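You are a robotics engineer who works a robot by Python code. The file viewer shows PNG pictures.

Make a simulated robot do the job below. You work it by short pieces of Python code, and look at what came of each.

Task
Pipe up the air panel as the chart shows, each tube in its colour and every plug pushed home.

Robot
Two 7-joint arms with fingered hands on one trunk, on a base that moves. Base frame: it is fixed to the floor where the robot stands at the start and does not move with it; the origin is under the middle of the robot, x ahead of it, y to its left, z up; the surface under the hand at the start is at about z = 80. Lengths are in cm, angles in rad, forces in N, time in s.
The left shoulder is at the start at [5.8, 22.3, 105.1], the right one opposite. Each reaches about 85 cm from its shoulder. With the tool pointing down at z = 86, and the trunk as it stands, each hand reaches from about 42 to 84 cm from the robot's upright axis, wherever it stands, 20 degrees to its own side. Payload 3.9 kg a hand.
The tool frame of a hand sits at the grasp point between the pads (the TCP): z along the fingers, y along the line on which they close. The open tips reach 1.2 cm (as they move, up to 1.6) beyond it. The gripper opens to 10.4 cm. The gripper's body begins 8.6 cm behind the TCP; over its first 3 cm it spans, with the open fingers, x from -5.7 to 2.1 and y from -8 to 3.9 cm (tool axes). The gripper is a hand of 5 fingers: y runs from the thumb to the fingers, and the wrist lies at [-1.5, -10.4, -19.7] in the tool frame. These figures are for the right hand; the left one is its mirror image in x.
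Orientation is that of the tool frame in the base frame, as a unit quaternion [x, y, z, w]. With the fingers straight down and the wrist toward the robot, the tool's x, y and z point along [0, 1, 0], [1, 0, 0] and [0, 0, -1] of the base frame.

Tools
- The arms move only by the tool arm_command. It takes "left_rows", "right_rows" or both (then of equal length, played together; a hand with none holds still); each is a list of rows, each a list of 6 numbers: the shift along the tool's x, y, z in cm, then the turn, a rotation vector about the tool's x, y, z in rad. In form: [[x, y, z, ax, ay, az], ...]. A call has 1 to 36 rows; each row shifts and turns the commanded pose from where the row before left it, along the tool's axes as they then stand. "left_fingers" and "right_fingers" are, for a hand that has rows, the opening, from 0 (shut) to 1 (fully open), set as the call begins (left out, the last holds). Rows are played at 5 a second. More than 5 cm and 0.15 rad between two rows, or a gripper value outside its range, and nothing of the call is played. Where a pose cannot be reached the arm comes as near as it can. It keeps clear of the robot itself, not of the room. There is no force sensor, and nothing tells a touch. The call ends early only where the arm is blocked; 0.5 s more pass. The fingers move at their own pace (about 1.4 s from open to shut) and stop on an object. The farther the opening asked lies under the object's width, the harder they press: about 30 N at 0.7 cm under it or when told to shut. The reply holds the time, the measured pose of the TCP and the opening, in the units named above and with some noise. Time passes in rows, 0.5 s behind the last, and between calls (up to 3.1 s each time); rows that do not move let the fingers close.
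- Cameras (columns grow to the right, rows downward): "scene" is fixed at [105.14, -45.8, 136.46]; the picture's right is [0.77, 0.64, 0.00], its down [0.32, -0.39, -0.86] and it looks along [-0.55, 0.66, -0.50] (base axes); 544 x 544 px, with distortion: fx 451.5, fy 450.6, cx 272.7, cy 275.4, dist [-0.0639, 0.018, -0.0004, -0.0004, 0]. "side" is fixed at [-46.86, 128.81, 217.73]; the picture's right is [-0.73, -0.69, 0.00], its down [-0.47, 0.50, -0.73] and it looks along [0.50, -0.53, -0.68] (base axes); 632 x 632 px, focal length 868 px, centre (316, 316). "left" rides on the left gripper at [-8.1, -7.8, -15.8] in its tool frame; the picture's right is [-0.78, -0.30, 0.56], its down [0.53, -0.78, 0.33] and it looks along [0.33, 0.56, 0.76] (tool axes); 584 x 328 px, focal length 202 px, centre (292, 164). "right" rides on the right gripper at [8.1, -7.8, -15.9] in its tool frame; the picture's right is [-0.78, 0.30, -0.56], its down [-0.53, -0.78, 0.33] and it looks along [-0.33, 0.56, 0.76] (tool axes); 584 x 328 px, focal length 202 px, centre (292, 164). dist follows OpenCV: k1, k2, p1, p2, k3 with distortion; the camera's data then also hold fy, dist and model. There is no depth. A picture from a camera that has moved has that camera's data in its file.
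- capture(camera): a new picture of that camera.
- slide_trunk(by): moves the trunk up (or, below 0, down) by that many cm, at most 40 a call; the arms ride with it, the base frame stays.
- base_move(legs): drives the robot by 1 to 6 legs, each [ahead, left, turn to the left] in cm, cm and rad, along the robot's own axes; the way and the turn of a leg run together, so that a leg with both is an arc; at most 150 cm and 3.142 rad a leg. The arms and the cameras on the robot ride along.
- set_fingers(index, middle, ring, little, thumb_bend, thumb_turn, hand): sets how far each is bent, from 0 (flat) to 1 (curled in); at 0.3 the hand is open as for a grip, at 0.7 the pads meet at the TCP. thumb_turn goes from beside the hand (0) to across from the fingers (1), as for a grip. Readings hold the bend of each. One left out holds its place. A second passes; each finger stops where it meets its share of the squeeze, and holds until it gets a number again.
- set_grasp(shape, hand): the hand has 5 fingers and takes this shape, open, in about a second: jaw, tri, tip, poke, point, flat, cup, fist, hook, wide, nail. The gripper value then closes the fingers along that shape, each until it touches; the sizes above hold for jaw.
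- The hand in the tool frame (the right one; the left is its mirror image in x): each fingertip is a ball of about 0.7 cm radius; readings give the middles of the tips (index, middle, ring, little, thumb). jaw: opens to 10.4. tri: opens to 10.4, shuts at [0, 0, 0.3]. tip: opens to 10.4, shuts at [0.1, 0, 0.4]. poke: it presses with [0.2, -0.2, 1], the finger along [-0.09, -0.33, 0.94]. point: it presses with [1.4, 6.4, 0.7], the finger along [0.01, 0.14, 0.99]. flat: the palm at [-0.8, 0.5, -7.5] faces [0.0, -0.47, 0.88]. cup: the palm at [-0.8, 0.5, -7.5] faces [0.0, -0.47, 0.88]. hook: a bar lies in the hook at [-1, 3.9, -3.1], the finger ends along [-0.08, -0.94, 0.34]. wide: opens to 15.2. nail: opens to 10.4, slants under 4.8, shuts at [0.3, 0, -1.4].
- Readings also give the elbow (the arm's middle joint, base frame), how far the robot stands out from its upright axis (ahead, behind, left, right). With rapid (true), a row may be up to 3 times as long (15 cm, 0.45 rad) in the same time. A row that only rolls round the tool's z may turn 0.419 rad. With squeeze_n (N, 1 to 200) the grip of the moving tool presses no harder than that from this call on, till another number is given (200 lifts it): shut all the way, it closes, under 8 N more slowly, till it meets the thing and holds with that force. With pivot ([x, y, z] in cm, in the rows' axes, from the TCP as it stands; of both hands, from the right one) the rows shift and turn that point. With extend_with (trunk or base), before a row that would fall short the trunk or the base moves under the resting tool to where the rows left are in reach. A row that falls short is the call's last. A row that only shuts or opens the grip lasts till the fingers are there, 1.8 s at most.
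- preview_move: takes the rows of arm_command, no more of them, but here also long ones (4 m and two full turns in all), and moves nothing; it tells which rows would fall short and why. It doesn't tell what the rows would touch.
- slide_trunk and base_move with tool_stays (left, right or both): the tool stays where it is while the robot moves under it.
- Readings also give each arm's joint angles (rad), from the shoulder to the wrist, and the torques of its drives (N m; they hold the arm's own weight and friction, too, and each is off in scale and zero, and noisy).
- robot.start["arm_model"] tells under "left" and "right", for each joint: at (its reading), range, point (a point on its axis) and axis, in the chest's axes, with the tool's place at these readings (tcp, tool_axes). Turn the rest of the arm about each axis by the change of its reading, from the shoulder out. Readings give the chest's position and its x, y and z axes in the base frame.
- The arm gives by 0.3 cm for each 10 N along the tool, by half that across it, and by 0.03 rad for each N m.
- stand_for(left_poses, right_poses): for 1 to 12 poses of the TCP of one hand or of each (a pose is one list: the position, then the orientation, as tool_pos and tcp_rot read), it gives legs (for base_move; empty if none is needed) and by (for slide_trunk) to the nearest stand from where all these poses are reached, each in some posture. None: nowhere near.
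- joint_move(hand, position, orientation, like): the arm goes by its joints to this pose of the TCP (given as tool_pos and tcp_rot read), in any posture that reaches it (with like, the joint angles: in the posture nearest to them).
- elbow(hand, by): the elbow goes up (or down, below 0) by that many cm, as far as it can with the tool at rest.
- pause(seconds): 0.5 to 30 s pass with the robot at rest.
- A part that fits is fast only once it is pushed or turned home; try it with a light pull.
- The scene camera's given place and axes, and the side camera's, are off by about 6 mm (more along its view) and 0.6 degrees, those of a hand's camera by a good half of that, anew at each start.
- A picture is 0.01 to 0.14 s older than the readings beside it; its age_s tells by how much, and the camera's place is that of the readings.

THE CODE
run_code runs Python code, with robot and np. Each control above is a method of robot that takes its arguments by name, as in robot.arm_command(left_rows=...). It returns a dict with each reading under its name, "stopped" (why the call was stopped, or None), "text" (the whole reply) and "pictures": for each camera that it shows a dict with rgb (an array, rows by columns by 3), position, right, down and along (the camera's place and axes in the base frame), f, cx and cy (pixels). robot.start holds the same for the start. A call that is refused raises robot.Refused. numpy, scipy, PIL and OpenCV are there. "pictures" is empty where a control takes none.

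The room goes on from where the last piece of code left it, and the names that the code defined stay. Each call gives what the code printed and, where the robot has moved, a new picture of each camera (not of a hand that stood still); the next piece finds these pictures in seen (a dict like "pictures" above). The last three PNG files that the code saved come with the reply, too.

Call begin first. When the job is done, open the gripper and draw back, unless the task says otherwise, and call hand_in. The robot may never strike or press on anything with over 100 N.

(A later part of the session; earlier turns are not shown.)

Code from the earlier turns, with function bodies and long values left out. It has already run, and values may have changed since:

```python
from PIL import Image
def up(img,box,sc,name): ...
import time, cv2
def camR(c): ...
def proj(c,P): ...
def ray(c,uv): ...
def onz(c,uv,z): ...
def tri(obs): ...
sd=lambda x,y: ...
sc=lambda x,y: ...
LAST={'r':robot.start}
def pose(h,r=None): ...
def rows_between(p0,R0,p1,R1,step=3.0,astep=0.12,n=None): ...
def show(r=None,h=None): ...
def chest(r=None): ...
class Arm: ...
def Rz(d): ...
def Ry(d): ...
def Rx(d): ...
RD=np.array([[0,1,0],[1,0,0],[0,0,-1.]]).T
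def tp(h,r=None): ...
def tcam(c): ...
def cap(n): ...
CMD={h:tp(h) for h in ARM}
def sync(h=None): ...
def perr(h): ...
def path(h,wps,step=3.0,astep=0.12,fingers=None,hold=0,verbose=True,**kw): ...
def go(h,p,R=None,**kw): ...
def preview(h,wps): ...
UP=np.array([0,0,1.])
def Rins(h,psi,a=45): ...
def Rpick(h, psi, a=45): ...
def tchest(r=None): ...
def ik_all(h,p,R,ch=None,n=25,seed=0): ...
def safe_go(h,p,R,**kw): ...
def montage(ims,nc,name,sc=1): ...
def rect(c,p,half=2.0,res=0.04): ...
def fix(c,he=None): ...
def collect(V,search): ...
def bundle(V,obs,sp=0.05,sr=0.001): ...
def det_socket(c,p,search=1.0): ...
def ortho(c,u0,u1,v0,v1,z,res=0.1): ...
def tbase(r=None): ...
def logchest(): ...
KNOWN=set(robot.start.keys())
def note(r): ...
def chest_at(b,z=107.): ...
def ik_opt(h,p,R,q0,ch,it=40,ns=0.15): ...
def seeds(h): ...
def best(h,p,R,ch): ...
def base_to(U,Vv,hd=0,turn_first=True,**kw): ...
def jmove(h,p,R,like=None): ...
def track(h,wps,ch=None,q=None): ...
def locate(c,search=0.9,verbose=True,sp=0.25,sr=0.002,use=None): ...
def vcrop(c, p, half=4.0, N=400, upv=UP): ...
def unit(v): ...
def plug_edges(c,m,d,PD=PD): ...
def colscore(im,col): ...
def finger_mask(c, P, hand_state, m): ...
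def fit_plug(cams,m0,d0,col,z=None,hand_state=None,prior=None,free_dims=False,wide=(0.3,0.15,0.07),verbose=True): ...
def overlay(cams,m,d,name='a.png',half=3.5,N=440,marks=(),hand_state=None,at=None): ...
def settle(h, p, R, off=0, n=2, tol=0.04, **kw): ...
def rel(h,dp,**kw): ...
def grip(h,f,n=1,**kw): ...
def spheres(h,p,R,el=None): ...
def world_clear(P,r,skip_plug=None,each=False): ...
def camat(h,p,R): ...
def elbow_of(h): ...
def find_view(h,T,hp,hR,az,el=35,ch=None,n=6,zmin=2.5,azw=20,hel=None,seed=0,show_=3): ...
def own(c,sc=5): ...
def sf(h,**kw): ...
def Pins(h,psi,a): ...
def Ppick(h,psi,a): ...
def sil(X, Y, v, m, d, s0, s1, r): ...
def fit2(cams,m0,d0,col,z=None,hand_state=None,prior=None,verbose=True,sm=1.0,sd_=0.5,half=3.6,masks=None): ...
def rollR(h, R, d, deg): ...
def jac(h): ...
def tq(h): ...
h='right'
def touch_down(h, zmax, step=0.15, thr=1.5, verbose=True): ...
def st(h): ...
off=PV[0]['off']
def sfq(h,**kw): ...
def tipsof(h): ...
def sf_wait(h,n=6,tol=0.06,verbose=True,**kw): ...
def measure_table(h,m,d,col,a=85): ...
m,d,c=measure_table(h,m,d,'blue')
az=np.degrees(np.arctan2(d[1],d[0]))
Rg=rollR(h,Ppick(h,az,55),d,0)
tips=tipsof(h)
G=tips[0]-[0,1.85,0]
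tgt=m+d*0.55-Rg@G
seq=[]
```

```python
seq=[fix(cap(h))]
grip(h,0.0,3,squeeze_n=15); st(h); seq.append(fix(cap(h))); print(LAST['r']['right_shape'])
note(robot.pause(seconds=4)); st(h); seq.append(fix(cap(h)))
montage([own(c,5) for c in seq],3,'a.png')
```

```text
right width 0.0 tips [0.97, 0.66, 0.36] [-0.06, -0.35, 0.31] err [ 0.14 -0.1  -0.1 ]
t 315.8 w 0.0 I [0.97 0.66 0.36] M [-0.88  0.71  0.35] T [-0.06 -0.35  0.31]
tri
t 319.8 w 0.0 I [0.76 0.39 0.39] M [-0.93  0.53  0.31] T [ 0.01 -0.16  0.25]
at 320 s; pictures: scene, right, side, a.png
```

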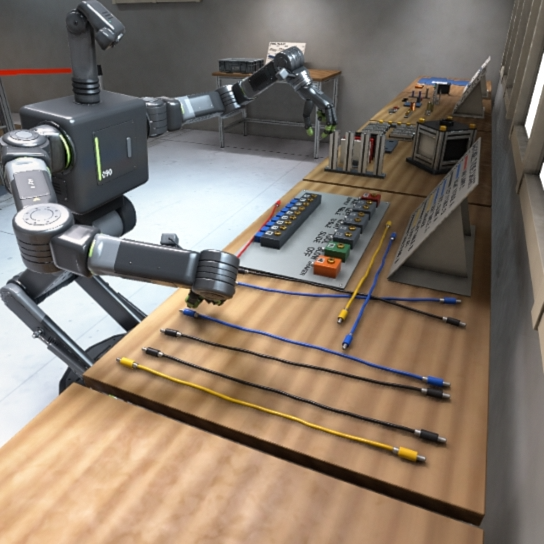

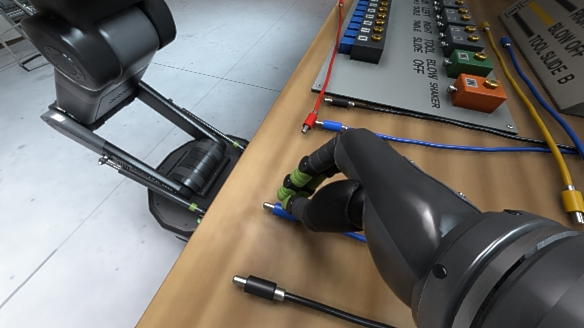

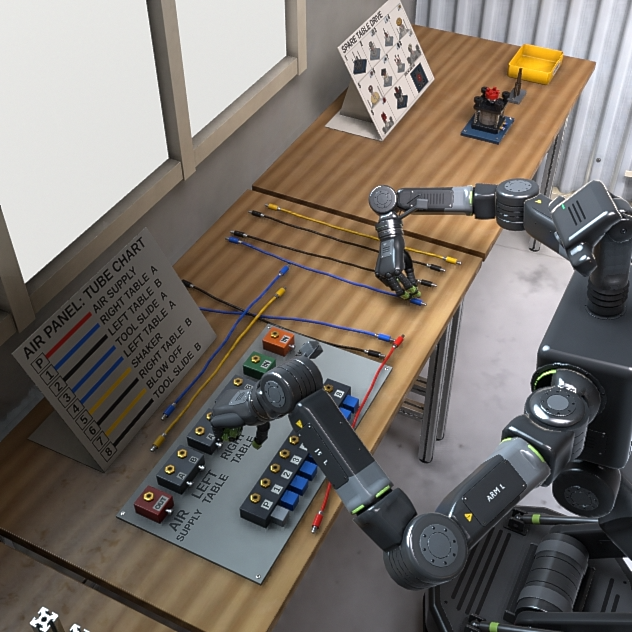

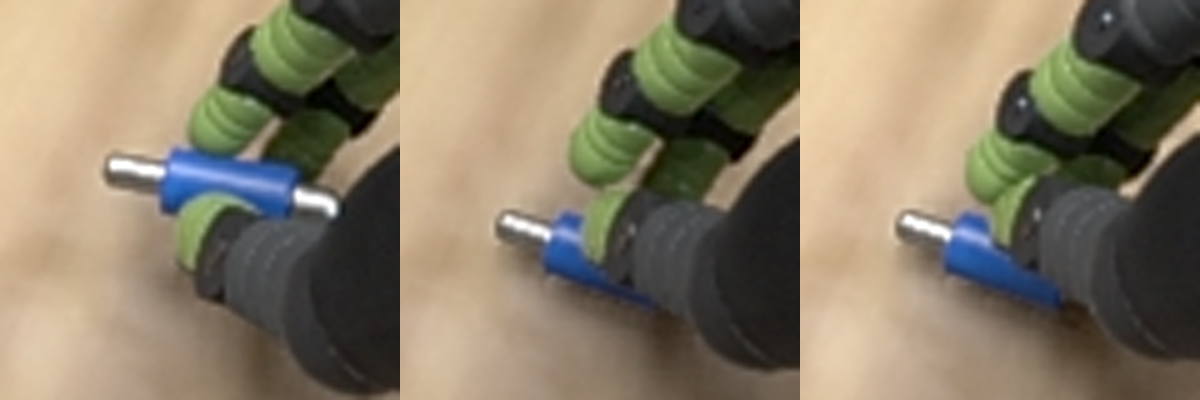

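```python
def squeeze(h,n): note(robot.arm_command(**{h+'_rows':[[0.]*6]},squeeze_n=n))
def prep_fingers(h,mid=0.03):
    for i in range(8):
        sfq(h,index=0.655,thumb_bend=0.58,thumb_turn=0.955,middle=mid)
        if LAST['r'][h+'_bend'][1]<mid+0.04: break
def close_middle(h,verbose=False):
    for i in range(9):
        y0=tipsof(h)[1][1]; sfq(h,middle=0.8)
        if verbose: st(h)
        if y0-tipsof(h)[1][1]<0.2 and y0<3: break
def gap(h): t=tipsof(h); return np.linalg.norm(t[0]-t[4])
def pickP4(h,m,d,off,a=55,along=0.55,roll=0,zt=None,lift=2.5):
    az=np.degrees(np.arctan2(d[1],d[0])); Rg=rollR(h,Ppick(h,az,a),d,roll); tips=tipsof(h); G=tips[0]-[0,1.85,0]
    tgt=np.array(m)+np.array(d)*along-Rg@G; seq=[]
    if not go(h,tgt+[0,0,3]-off,Rg,squeeze_n=10,verbose=False): return None
    settle(h,tgt+[0,0,3],Rg,off=off,n=1); rel(h,[0,0,-2.2],verbose=False)
    ok=touch_down(h,1.1,step=0.1,thr=1.5,verbose=False); e=tp(h)[0]+off-tgt; print('touch',ok,e); seq.append(fix(cap(h)))
    if e[2]>0.55: print('too high'); return seq
    sfq(h,thumb_bend=0.67); sfq(h,thumb_bend=0.8,index=0.8); sfq(h,thumb_bend=0.8,index=0.8); st(h); seq.append(fix(cap(h)))
    rel(h,[0,0,lift],step=0.8,verbose=False); st(h); seq.append(fix(cap(h)))
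    if gap(h)<1.9: print('lost'); return seq
    for i in range(6):
        sfq(h,middle=0.8)
        if tipsof(h)[1][1]<3.6: break
    sfq(h,thumb_turn=1.0,middle=0.8); close_middle(h); st(h); seq.append(fix(cap(h)))
    return seq
grip(h,0.3,3,squeeze_n=10); prep_fingers(h)
m,d,c=measure_table(h,m,d,'blue')
seq=pickP4(h,m,d,off)
squeeze(h,18); sfq(h,index=0.8,middle=0.8,thumb_bend=0.8); st(h); seq.append(fix(cap(h)))
p=CMD[h][0].copy()
for a,z in [(0,85),(30,86),(55,87)]:
    go(h,[p[0]+1,p[1],z],Pins(h,0,a),step=1,astep=0.1,verbose=False); st(h); seq.append(fix(cap(h)))
note(robot.pause(seconds=5)); st(h); seq.append(fix(cap(h)))
montage([own(c,5) for c in seq],3,'a.png')
```

```text
right width 3.23 tips [0.94, 2.24, 0.31] [0.01, -2.32, 0.38] err [ 0.14 -0.1  -0.1 ]
plug m [40.58 -9.01 80.7 ] d [-1.0, -0.014, 0.0] az -179.2 rms 0.1
right settled err [ 0.24  0.15 -0.04]
touch True [-0.    0.    0.15]
t 337.0 w 0.84 I [0.8  1.81 0.43] M [-1.06 10.22 -1.58] T [ 0.77 -0.58  0.08]
t 338.4 w 0.84 I [0.77 1.73 0.38] M [-1.06 10.22 -1.58] T [ 0.86 -0.55  0.13]
t 344.5 w 0.84 I [0.58 1.56 0.3 ] M [-1.21  1.57  0.3 ] T [ 0.27 -0.68  0.06]
t 346.2 w 0.77 I [0.73 1.51 0.29] M [-1.17  1.49  0.14] T [ 0.21 -0.72  0.21]
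t 348.3 w 0.75 I [0.73 1.51 0.29] M [-1.19  1.5   0.18] T [ 0.01 -0.7   0.12]
t 350.4 w 0.74 I [0.73 1.51 0.29] M [-1.18  1.6   0.32] T [ 0.01 -0.7   0.12]
t 352.2 w 0.73 I [0.73 1.51 0.29] M [-1.18  1.6   0.32] T [ 0.01 -0.7   0.12]
t 357.4 w 0.73 I [0.73 1.51 0.29] M [-1.18  1.6   0.32] T [ 0.01 -0.7   0.12]
at 357 s; pictures: scene, right, side, a.png
```

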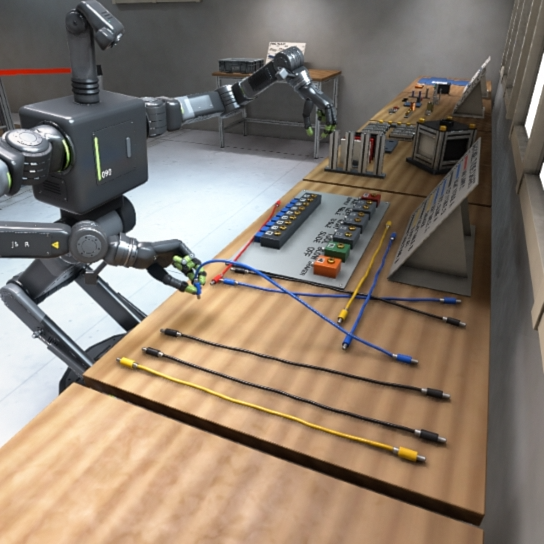

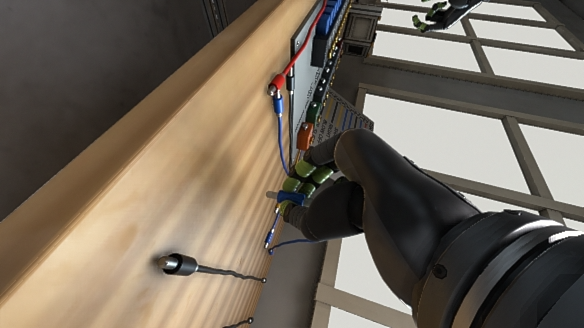

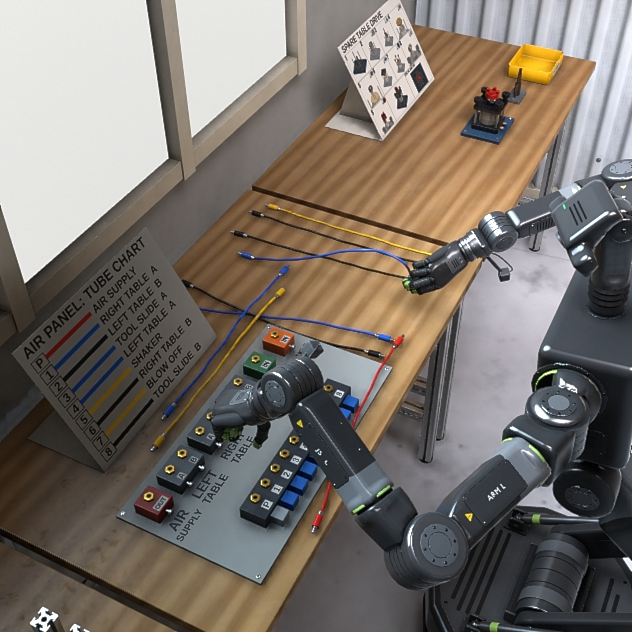

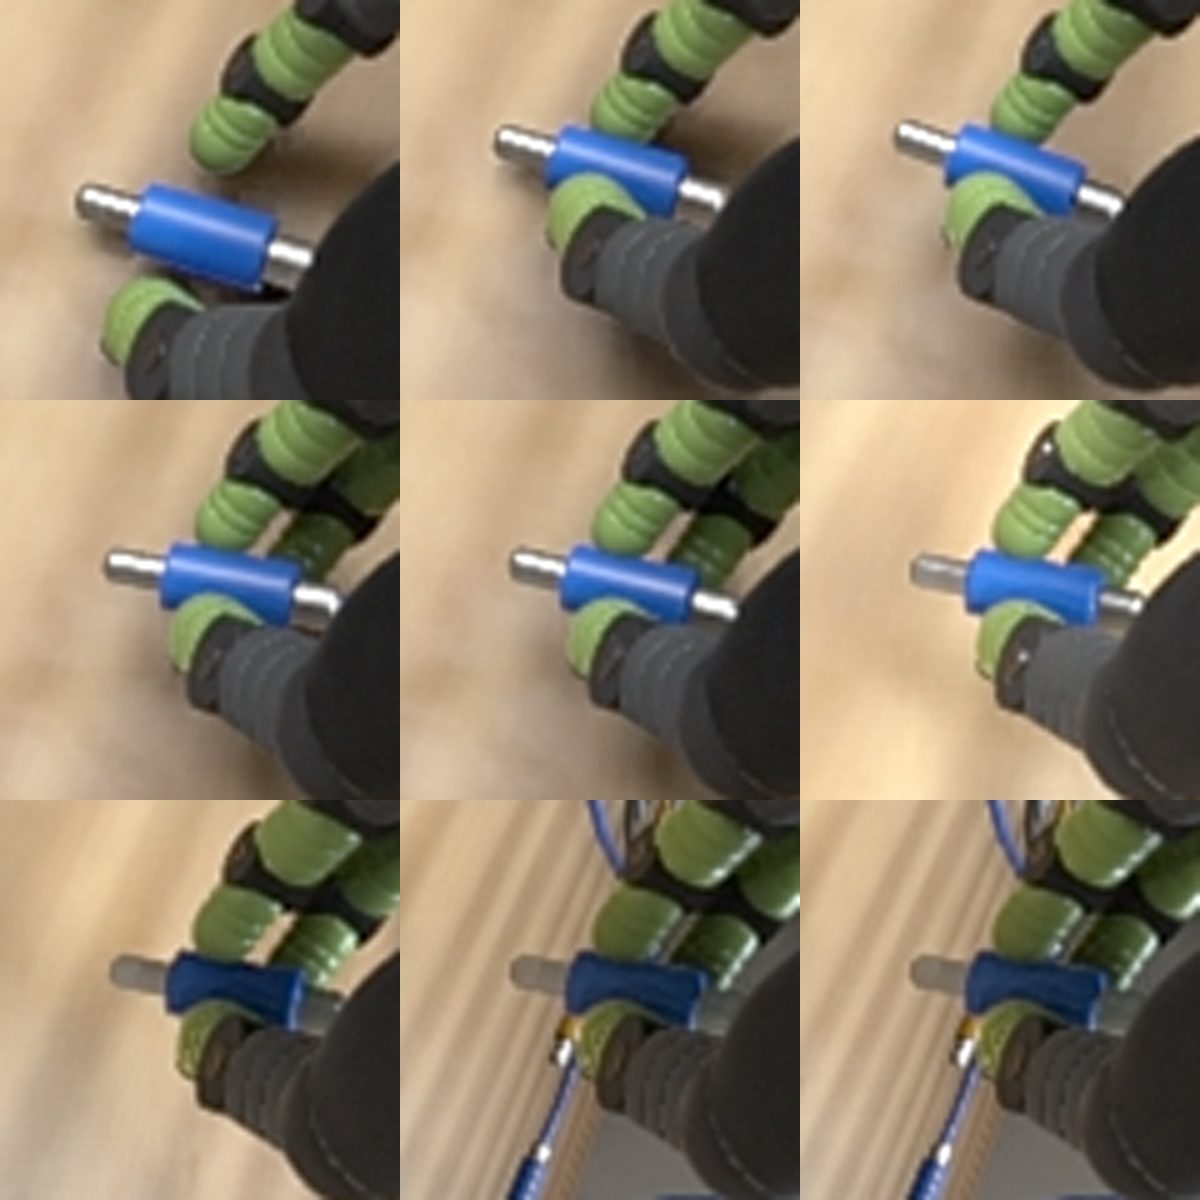

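```python
go('left',[36,52,110],RD,fingers=0.15,verbose=False)
path(h,[([38,-6,94],Pins(h,-10,55)),([36,2,97],Pins(h,-25,55))],step=1.5,astep=0.08); st(h)
base_to(-12,48); st(h); print(CMD[h][0])
```

```text
NOTE: right hand out of reach, approached as far as the arm can row 7 (row 7: joint 4 at its end (1 is at the shoulder); short by 1.3 cm and 0.035 rad)
right at [38.09 -6.06 93.93] err [ 2.09 -8.06 -3.07] [ 0.05 -0.16 14.87] w 0.73 q [ 1.23  1.46 -1.21  2.5   0.73 -0.64 -0.32]
t 362.1 w 0.73 I [0.77 1.34 0.27] M [-1.18  1.6   0.32] T [ 0.01 -0.7   0.12]
base [-11.98  47.73] -0.2
t 364.8 w 0.73 I [0.77 1.34 0.27] M [-1.18  1.6   0.32] T [ 0.01 -0.7   0.12]
[31.29 25.66 94.03]
at 365 s; pictures: scene, right, left, side
```

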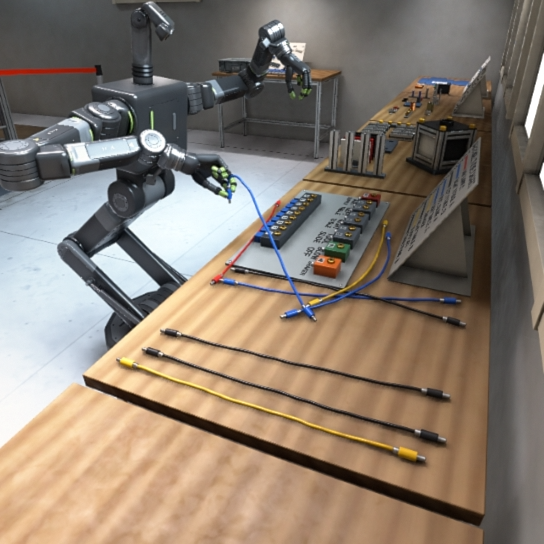

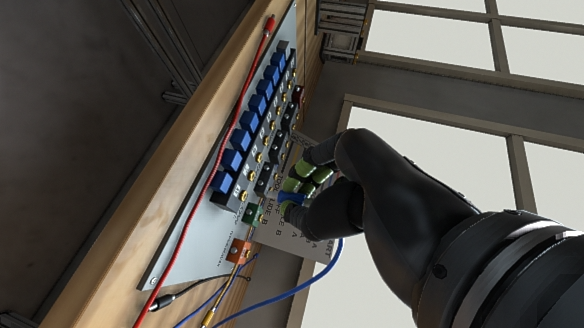

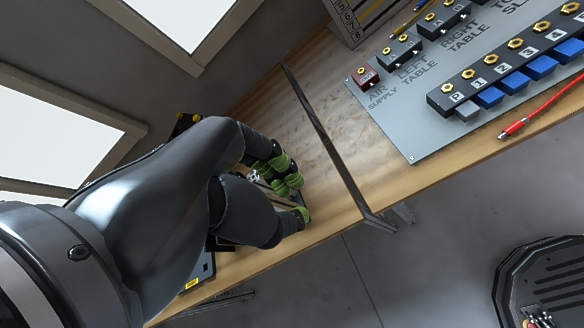

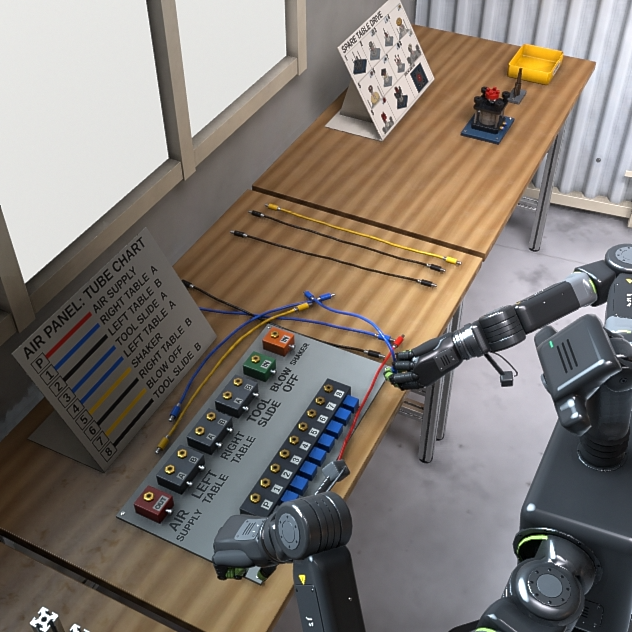

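```python
def short(r): return any(('out of reach' in k or 'blocked' in k or 'short' in k) for k in r if k not in KNOWN)
def path(h,wps,step=3.0,astep=0.12,fingers=None,hold=0,verbose=True,**kw):
    p0,R0=CMD[h]; rows=[]; 
    for p,R in wps:
        p=np.array(p,float); R=R0 if R is None else R
        rows+=rows_between(p0,R0,p,R,step,astep); p0,R0=p,R
    rows+=[[0.]*6]*hold
    for i in range(0,len(rows),36):
        a={h+'_rows':rows[i:i+36]}; a.update(kw)
        if fingers is not None and i==0: a[h+'_fingers']=fingers
        r=note(robot.arm_command(**a))
        if r['stopped'] or short(r):
            sync(h); print('fell short at',CMD[h][0]); return False
    CMD[h]=(p0,R0); e,a=perr(h)
    if verbose or np.linalg.norm(e)>0.6: print(h,'at',tp(h)[0],'err',e,a,'w',r[h+'_width'],'q',np.round(r[h+'_joint angles'],2))
    return np.linalg.norm(e)<1.0
def views(name='b.png',box=(25,105,-35,85),z=80.7):
    a=ortho(fix(cap('side')),*box,z,res=0.125); b=ortho(fix(cap('scene')),*box,z,res=0.125); Image.fromarray(np.vstack([a,b])).save(name)
up(cap('scene')['rgb'],(200,230,420,360),5,'a.png')
W=[([40,20,105],Pins(h,-10,55)),([48,14,120],Pins(h,-10,55))]
track(h,W); print(preview(h,W)['text'])
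path(h,W,step=1.5,hold=3); st(h)
```

```text
[ 40.  20. 105.] margin 0.41 min 0.41 [ 1.52  1.34 -1.09  2.1   1.46 -0.8  -0.9 ] elbow [  1.02  -6.23 108.42]
   [ 48.  14. 120.] margin 0.84 min 0.69 [ 1.87  1.04 -1.04  1.47  1.71 -1.17 -1.26] elbow [  9.41  -2.18 113.22]
every row is in reach
right fingertips at the last pose, as now bent (base frame): [[41.8, 28.3, 119.3], [43.0, 28.8, 120.8], [39.2, 26.0, 125.2], [39.4, 26.0, 126.6], [42.4, 26.5, 120.0]]
right at [ 48.15  13.8  120.01] err [ 0.15 -0.2   0.01] [-0.16  0.01  0.13] w 0.0 q [ 1.8   1.03 -0.94  1.46  1.67 -1.22 -1.27]
t 374.9 w 0.0 I [0.62 1.08 0.23] M [-1.11  0.89  0.04] T [ 0.02  0.28 -0.2 ]
at 375 s; pictures: scene, right, side, a.png
```

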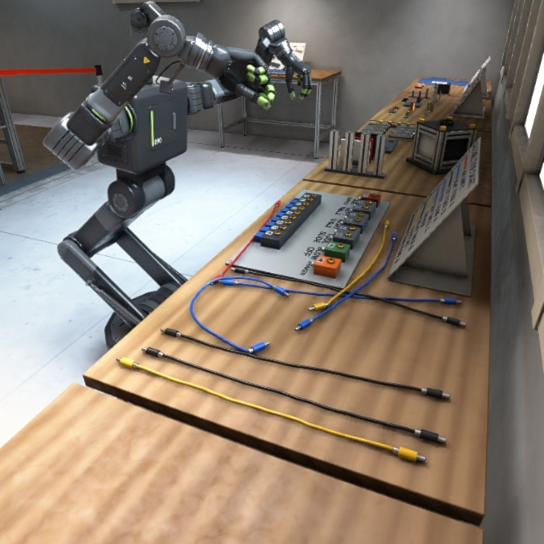

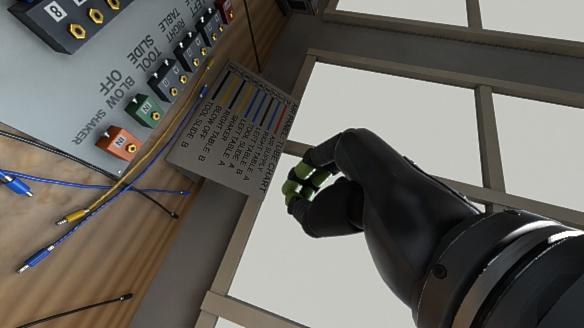

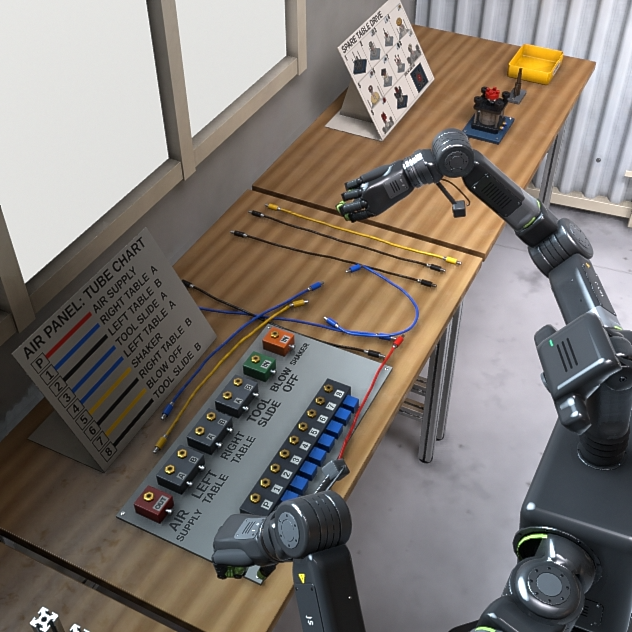

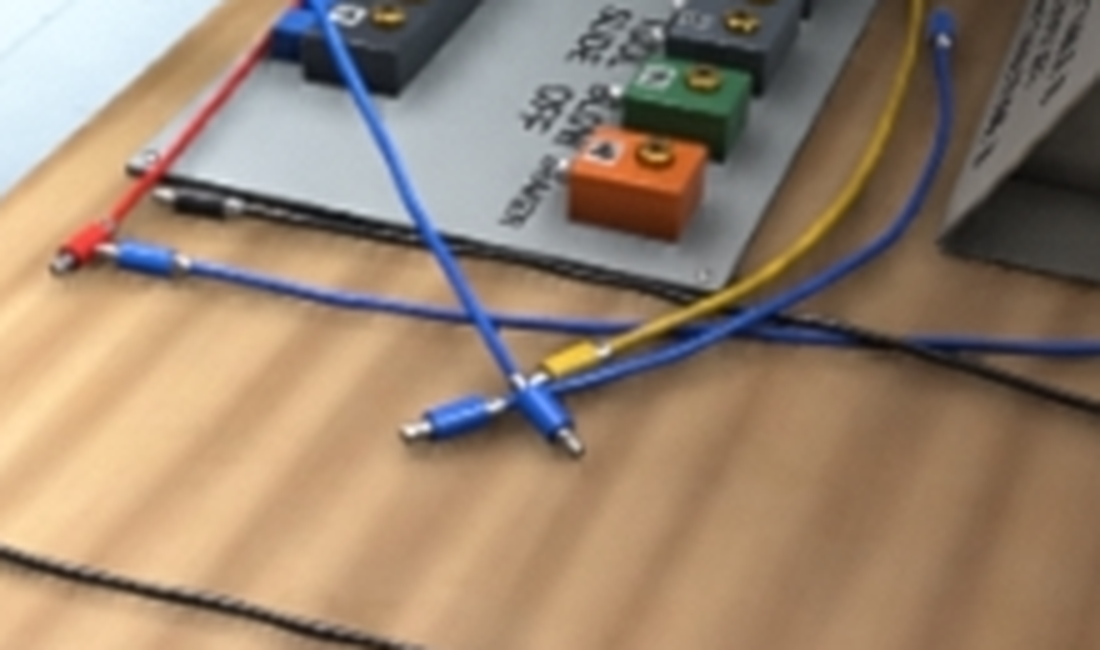

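```python
prep_fingers(h)
go(h,[50,-8,104],Ppick(h,170,85),hold=1)
c=locate(cap(h))
Image.fromarray(ortho(c,28,90,-32,30,80.7,res=0.06)).save('a.png'); views()
```

```text
NOTE: right hand out of reach, approached as far as the arm can row 6 (row 6: the arm is stretched; short by 1.1 cm and 0.052 rad)
fell short at [ 49.27   1.69 111.03]
right locate n 13 rms 0.07 true-read at tcp [-0.05  0.05  0.2 ] rot [-0.09  0.09 -0.01]
at 380 s; pictures: scene, right, side, a.png, b.png
```

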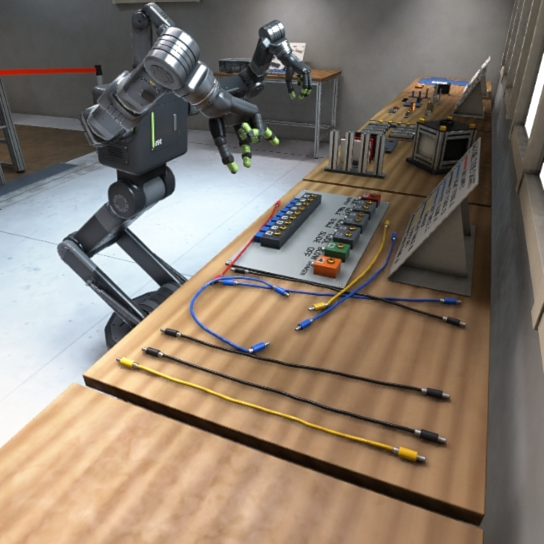

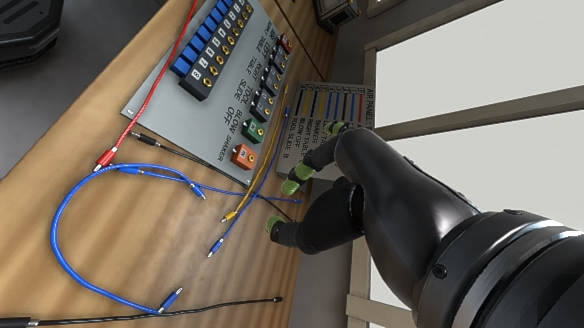

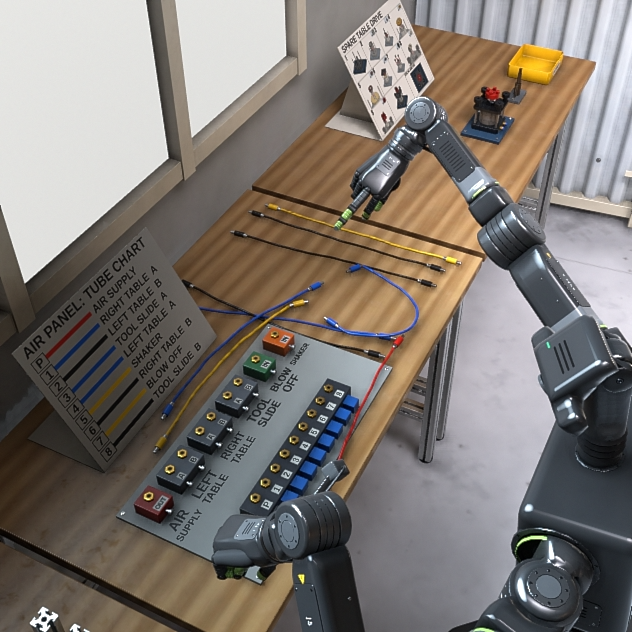

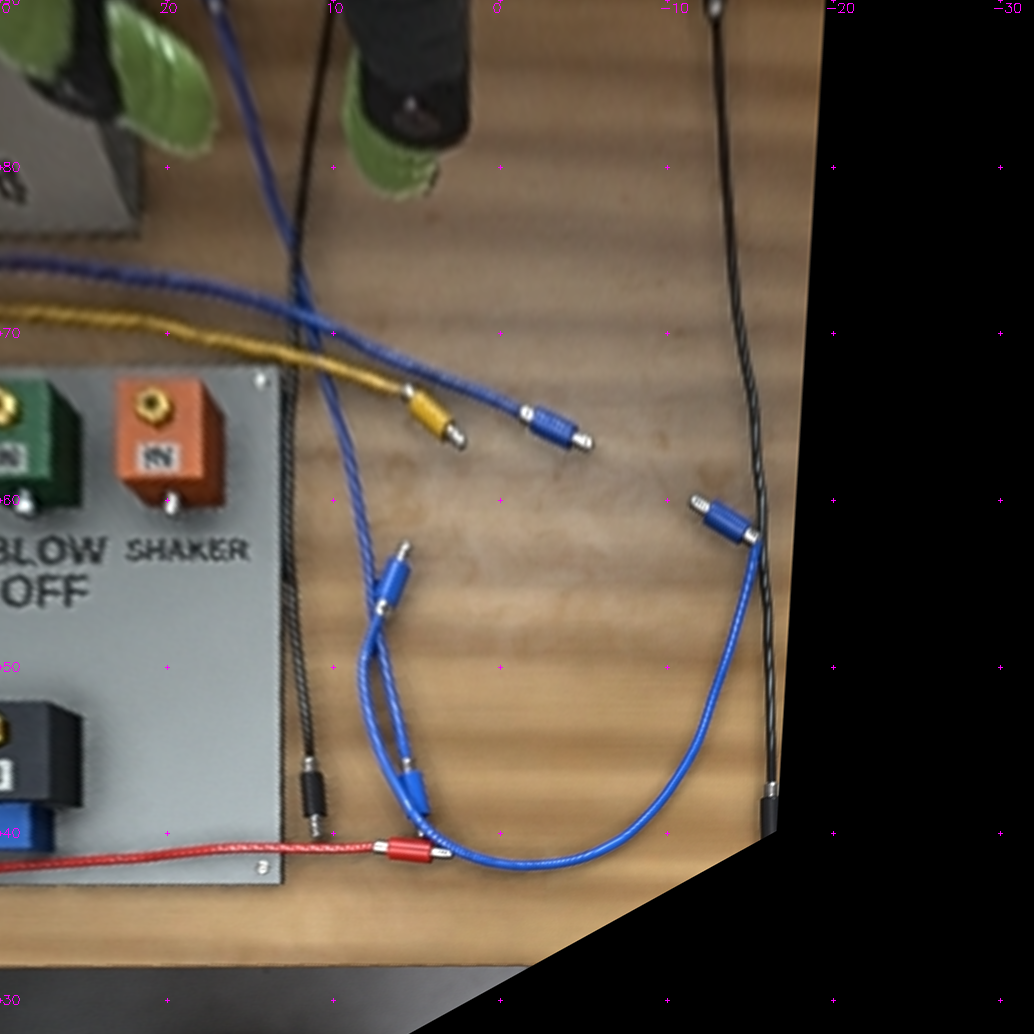

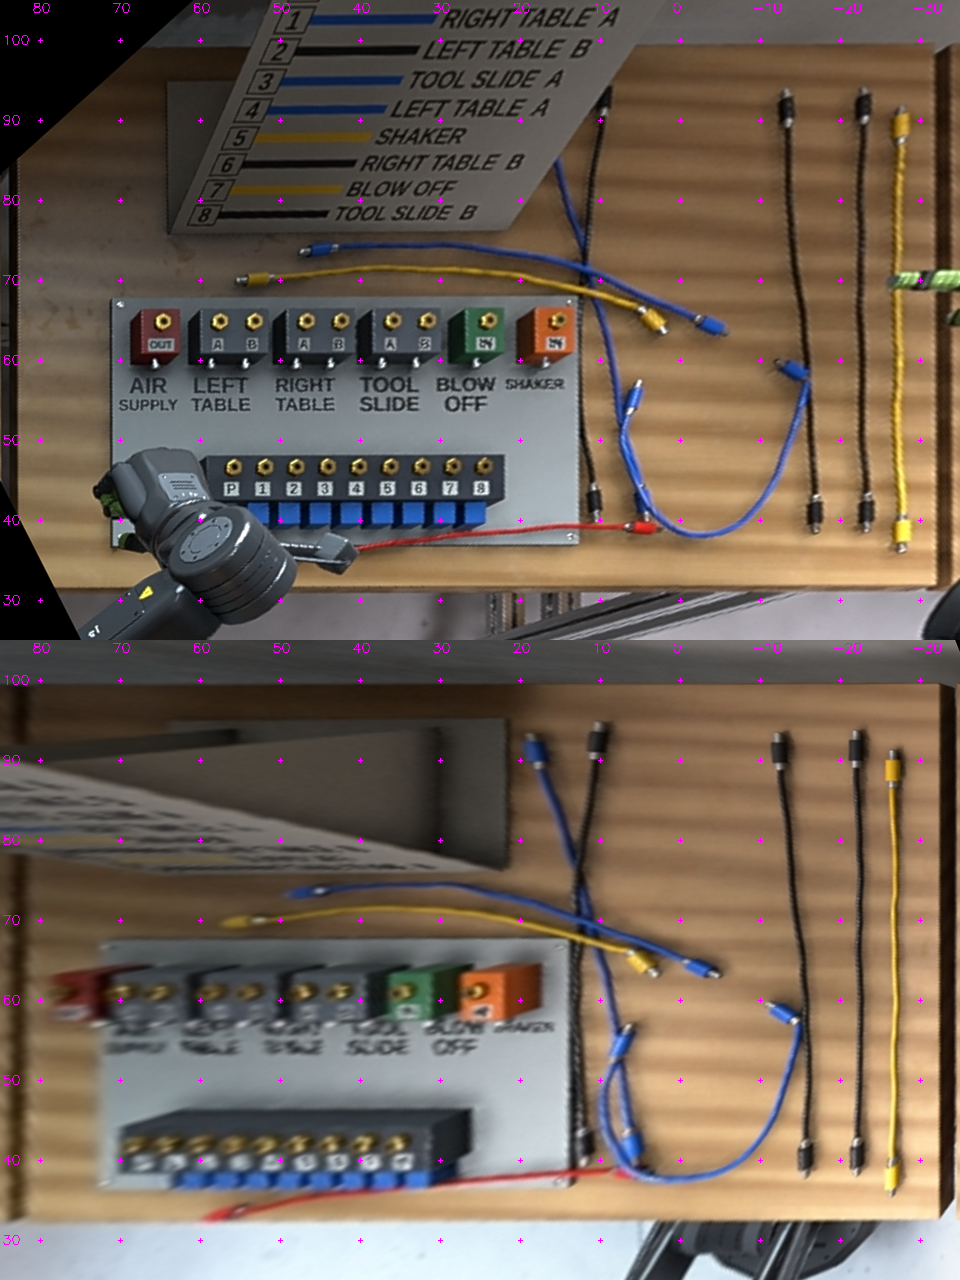

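```python
for b in [0.85,0.8,0.75,0.7,0.65,0.5,0.3,0.15,0.0]:
    for i in range(4):
        r=sfq(h,ring=b)
        if abs(r[h+'_bend'][2]-b)<0.03: break
    print(b,r[h+'_bend'][2],r[h+'_fingertips'][2])
m,d=fit2([c],[58.8,-13.4,80.7],[0.5,0.87,0],'blue',z=80.7); az=np.degrees(np.arctan2(d[1],d[0]))
def stand_search(h,poses,Us=(-2,-10,-18),dVs=range(-60,61,15),hds=(0,),q0=None,z=109.4,top=6):
    out=[]; v0=poses[0][0][1]
    for hd in hds:
      for U in Us:
        for dv in dVs:
            ch=chest_at([U,v0+dv,hd],z); q=np.array(LAST['r'][h+'_joint angles']) if q0 is None else q0; ms=[];qs=[]
            for p,R in poses:
                q,mg,el=ik_opt(h,p,R,q,ch,it=30); ms.append(min(mg,(el[2]-88)/20)); qs.append(q)
                if mg<-0.3: break
            out.append((min(ms),U,v0+dv,hd,qs))
    out.sort(key=lambda t:-t[0])
    for t in out[:top]: print(round(float(t[0]),2),'base',t[1],round(float(t[2])),t[3],t[4][0],t[4][-1])
    return out
o=stand_search(h,[(m+[0,0,8],Ppick(h,az,85)),(m,Ppick(h,az,55)),(m+[-8,5,6],Pins(h,-120,45))],dVs=range(-15,61,15))
```

```text
0.85 0.85 [-2.58, -1.59, -3.32]
0.8 0.8 [-2.33, -1.2, -2.07]
0.75 0.76 [-2.49, -0.34, -0.94]
0.7 0.7 [-2.7, 0.68, -0.06]
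0.65 0.65 [-2.71, 1.43, 0.01]
0.5 0.51 [-2.78, 3.31, -0.01]
0.3 0.31 [-2.65, 5.81, 0.02]
0.15 0.15 [-2.99, 8.01, -0.88]
0.0 0.0 [-3.29, 9.62, -2.4]
plug m [ 58.67 -13.63  80.7 ] d [0.511, 0.86, 0.0] az 59.3 rms 0.127
0.43 base -2 46 0 [ 1.57  1.11 -1.38  0.97  1.28 -0.98  0.47] [ 1.68  1.03 -1.79  1.48  0.63 -1.57  0.81]
0.37 base -10 31 0 [ 1.63  0.82 -1.48  0.98  1.12 -1.06  0.82] [ 1.76  0.56 -1.95  1.19  0.85 -1.64  0.96]
0.27 base -10 16 0 [ 1.68  0.67 -1.59  1.21  1.01 -1.2   1.22] [ 1.8   0.2  -2.08  1.08  1.09 -1.73  1.12]
0.27 base -2 31 0 [ 1.61  1.1  -1.48  1.44  1.05 -1.13  1.01] [ 1.89  0.72 -2.1   1.61  0.91 -1.74  1.17]
0.23 base -2 16 0 [ 1.72  0.88 -1.64  1.63  0.97 -1.3   1.42] [ 1.96  0.29 -2.22  1.52  1.24 -1.77  1.41]
0.17 base -2 1 0 [ 1.81  0.53 -1.77  1.59  1.02 -1.4   1.72] [ 1.91 -0.12 -2.2   1.17  1.44 -1.84  1.42]
at 392 s; pictures: scene, side
```

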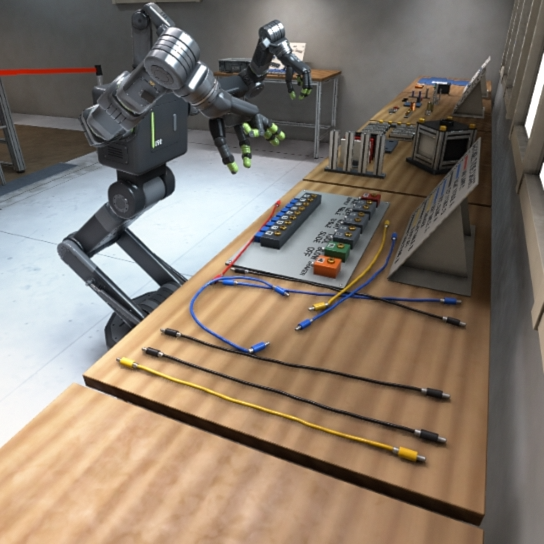

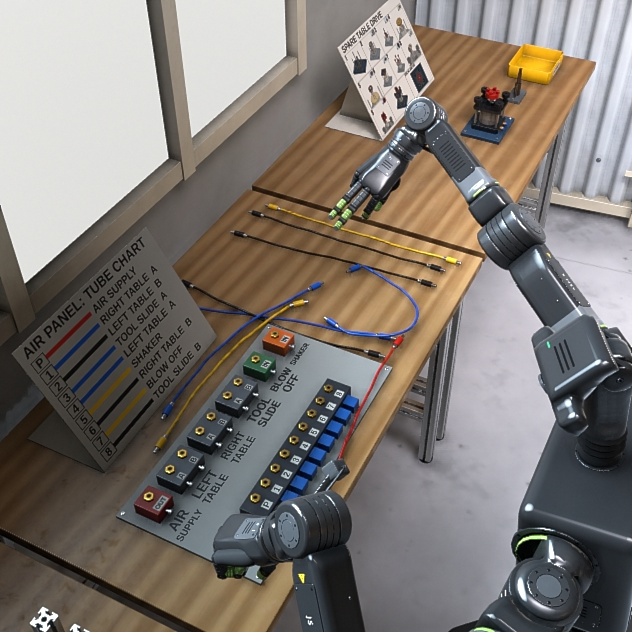

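```python
def prep_fingers(h,mid=0.03,turn=0.94,ring=0.0):
    for i in range(10):
        b=sfq(h,index=0.655,thumb_bend=0.58,thumb_turn=turn,middle=mid,ring=ring)[h+'_bend']
        if b[1]<mid+0.04 and abs(b[2]-ring)<0.04: break
    sfq(h,index=0.655,thumb_bend=0.58,thumb_turn=turn)
base_to(-6,38)
go(h,[52,-14,100],Ppick(h,az,85),verbose=False); prep_fingers(h); st(h)
m,d,c=measure_table(h,m,d,'blue'); print(c['off']); overlay([c],m,d)
az=np.degrees(np.arctan2(d[1],d[0])); Rg=rollR(h,Ppick(h,az,55),d,4); tips=tipsof(h); G=tips[0]-[0,1.85,0]
print([(Rg@(t-G))[2].round(2) for t in tips]); print([(m+d*.55+Rg@(t-G)).round(1) for t in tips])
```

```text
base [-6.15 38.09] -0.3
t 400.0 w 2.47 I [0.59 1.36 0.45] M [-1.14 10.16 -1.47] T [ 0.8  -2.63  0.27]
plug m [ 58.72 -13.61  80.7 ] d [0.536, 0.844, 0.0] az 57.6 rms 0.163
[0. 0. 0.]
[np.float64(0.13), np.float64(1.32), np.float64(0.81), np.float64(2.99), np.float64(0.12)]
[array([ 60.6, -14.1,  80.8]), array([ 66.6, -20.9,  82. ]), array([ 64.9, -22.6,  81.5]), array([ 54.7, -19. ,  83.7]), array([ 57.2, -11.9,  80.8])]
at 402 s; pictures: scene, right, left, side, a.png
```

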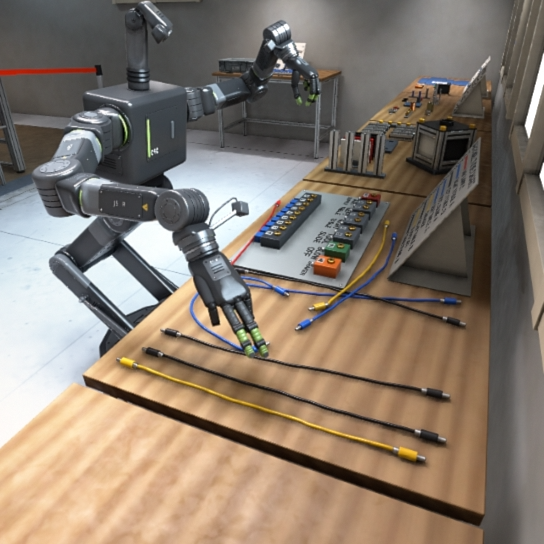

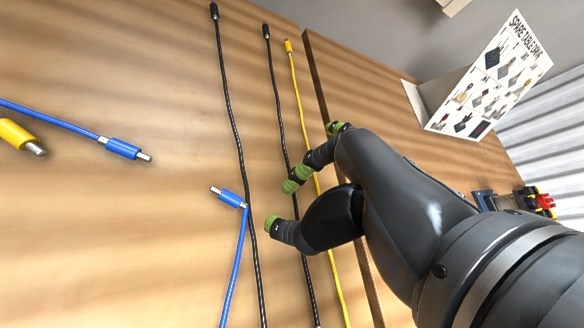

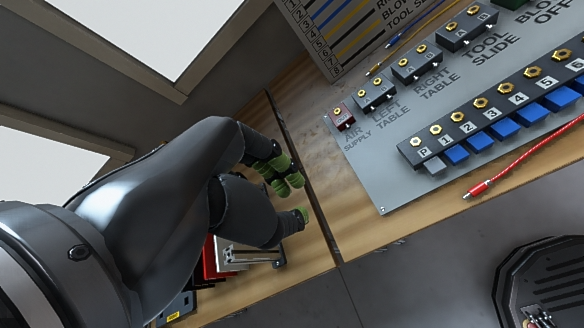

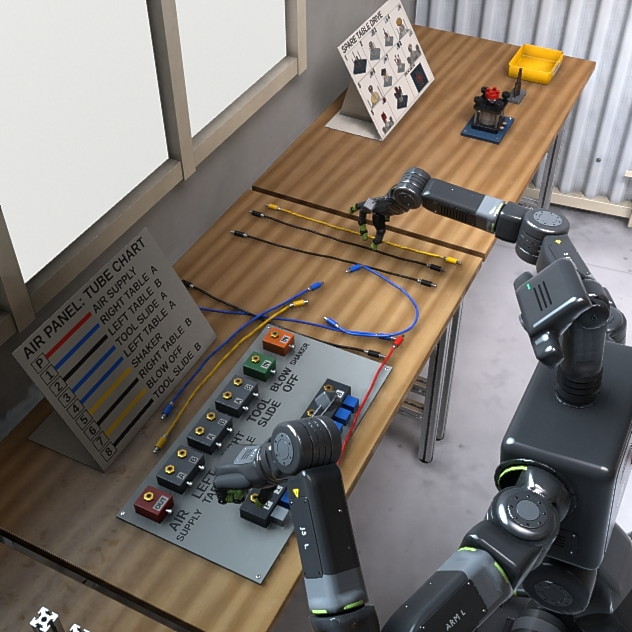

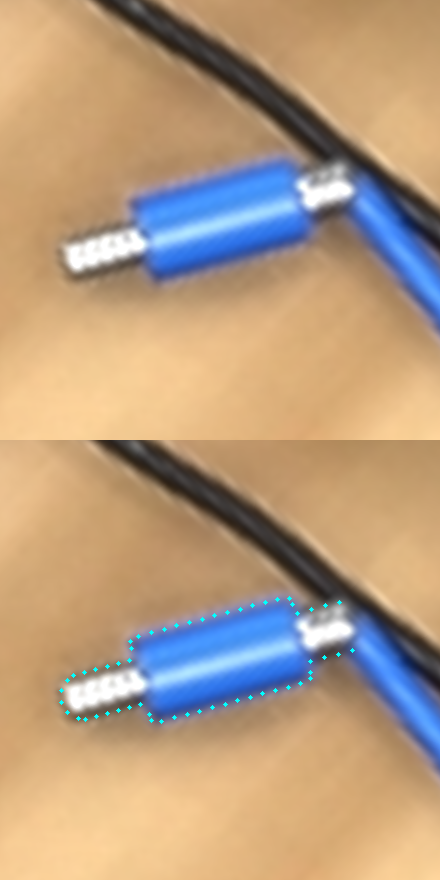

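```python
seq=pickP4(h,m,d,np.zeros(3),roll=4,lift=3.0)
def st(h):
    r=LAST['r']; t=np.array(r[h+'_fingertips']); print('t',r['t'],'w',r[h+'_width'],'I',t[0],'M',t[1],'R',t[2],'T',t[4])
def ring_to(h,b):
    for i in range(8):
        b0=LAST['r'][h+'_bend'][2]; r=sfq(h,ring=b)
        if abs(r[h+'_bend'][2]-b)<0.015 or abs(r[h+'_bend'][2]-b0)<0.01: break
    st(h)
if gap(h)>1.9:
    for b in [0.68,0.74]:
        ring_to(h,b); seq.append(fix(cap(h)))
montage([own(c,5) for c in seq],3,'a.png')
```

```text
right settled err [-0.07  0.04 -0.05]
touch True [-0.1   0.23  0.34]
t 410.9 w 0.81 I [0.61 1.22 0.36] M [-1.14 10.16 -1.47] T [ 1.01 -1.09  0.42]
t 412.2 w 0.8 I [0.61 1.22 0.36] M [-1.14 10.16 -1.47] T [ 1.01 -1.09  0.42]
t 419.5 w 0.0 I [0.71 0.75 0.37] M [-1.01 -0.89 -1.47] T [ 0.36 -0.31  0.33]
at 420 s; pictures: scene, right, side, a.png
```

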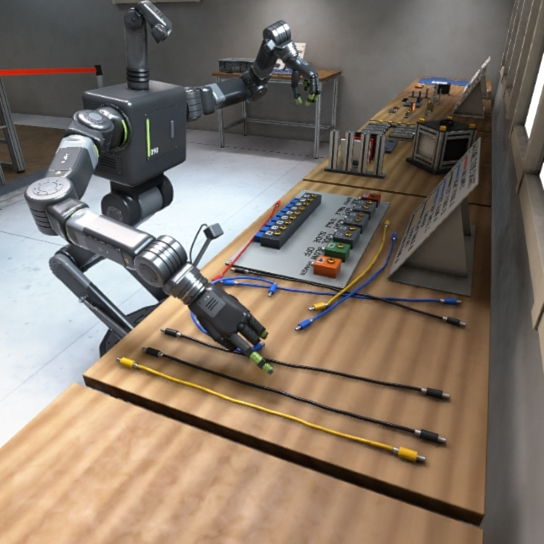

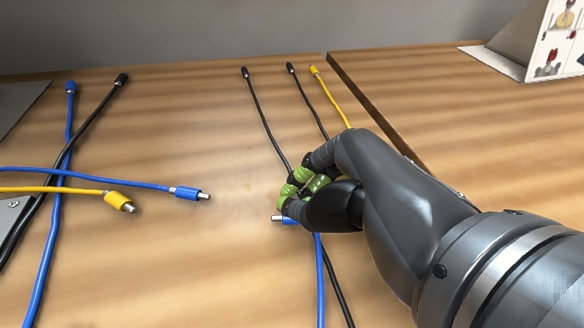

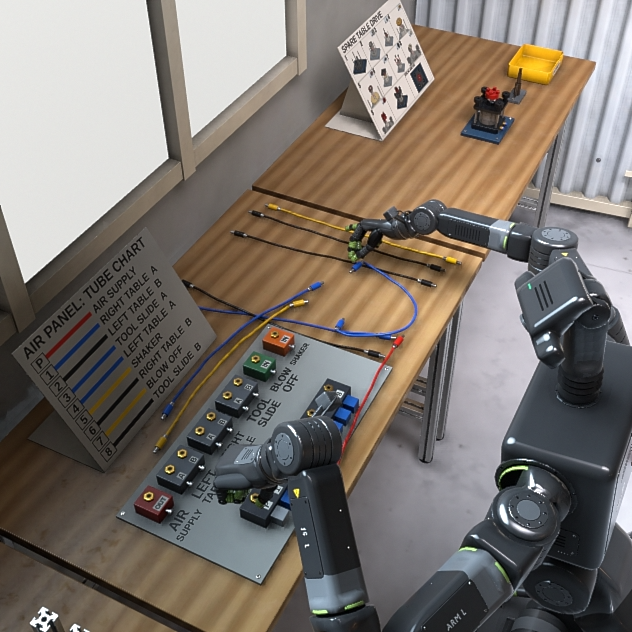

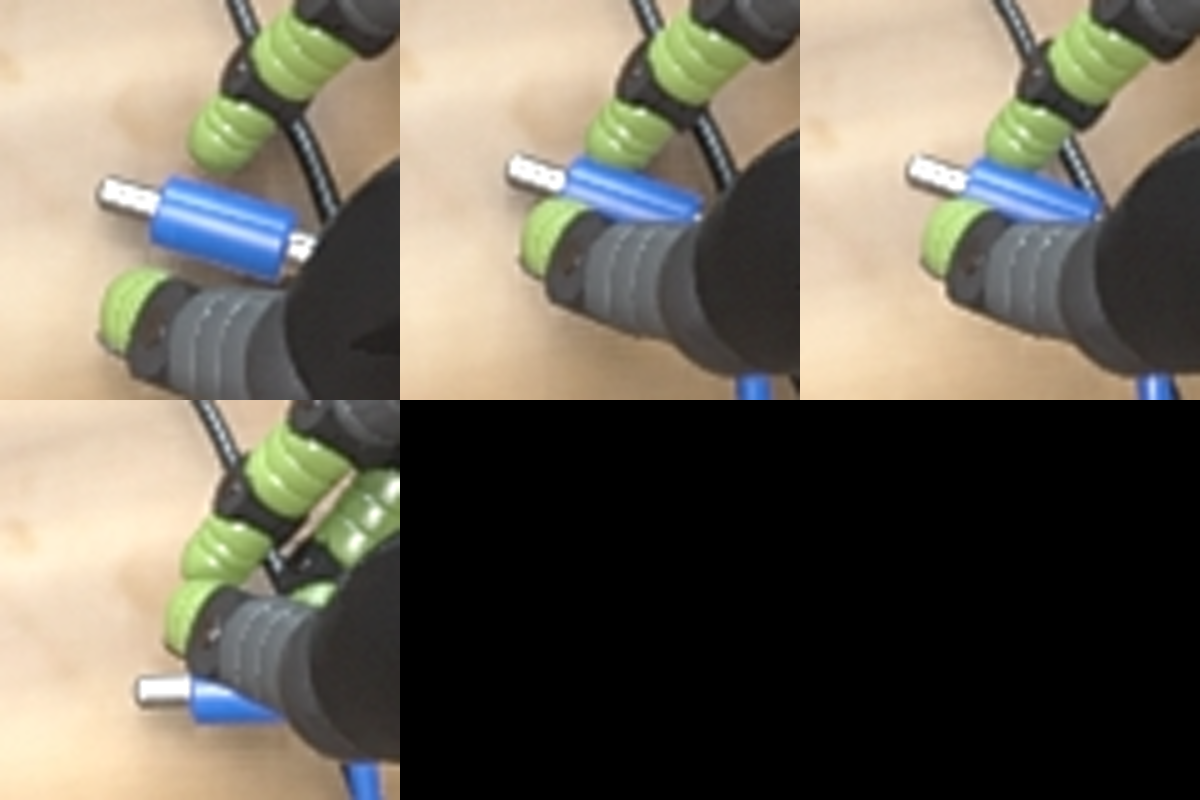

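```python
def ownmarks(c,sc=6,md=None):
    x0=260 if c['name']=='left' else 244; im=own(c,sc).copy(); p,R=c['tool']
    for t,col in zip(c['tips'][[0,1,4]],[(255,0,255),(255,128,0),(255,0,0)]):
        uv=(proj(c,p+R@t)[0]-[x0,160])*sc; cv2.circle(im,(int(uv[0]),int(uv[1])),int(0.62*10.3*sc),col,1); cv2.drawMarker(im,(int(uv[0]),int(uv[1])),col,cv2.MARKER_CROSS,9,1)
    if md is not None:
        P,N,L,ok=plug_edges(c,*md)
        for uv in (proj(c,P[ok])-[x0,160])*sc: cv2.circle(im,(int(uv[0]),int(uv[1])),1,(0,255,255),-1)
    return im
ims=[]
for c in seq[:2]:
    mm,dd=fit2([c],m,d,'blue',z=80.7,hand_state=(c['tool'],c['tips']),verbose=False); p,R=c['tool']
    print([((p+R@t-mm)@np.c_[dd,np.cross(UP,dd),UP]).round(2) for t in c['tips'][[0,4]]]); ims.append(ownmarks(c,6,(mm,dd)))
montage(ims,2,'a.png')
```

```text
[array([ 0.73, -1.76,  0.46]), array([1.01, 2.11, 0.4 ])]
[array([ 0.61, -0.09,  0.35]), array([-0.86,  1.74,  0.36])]
at 420 s; pictures: a.png
```

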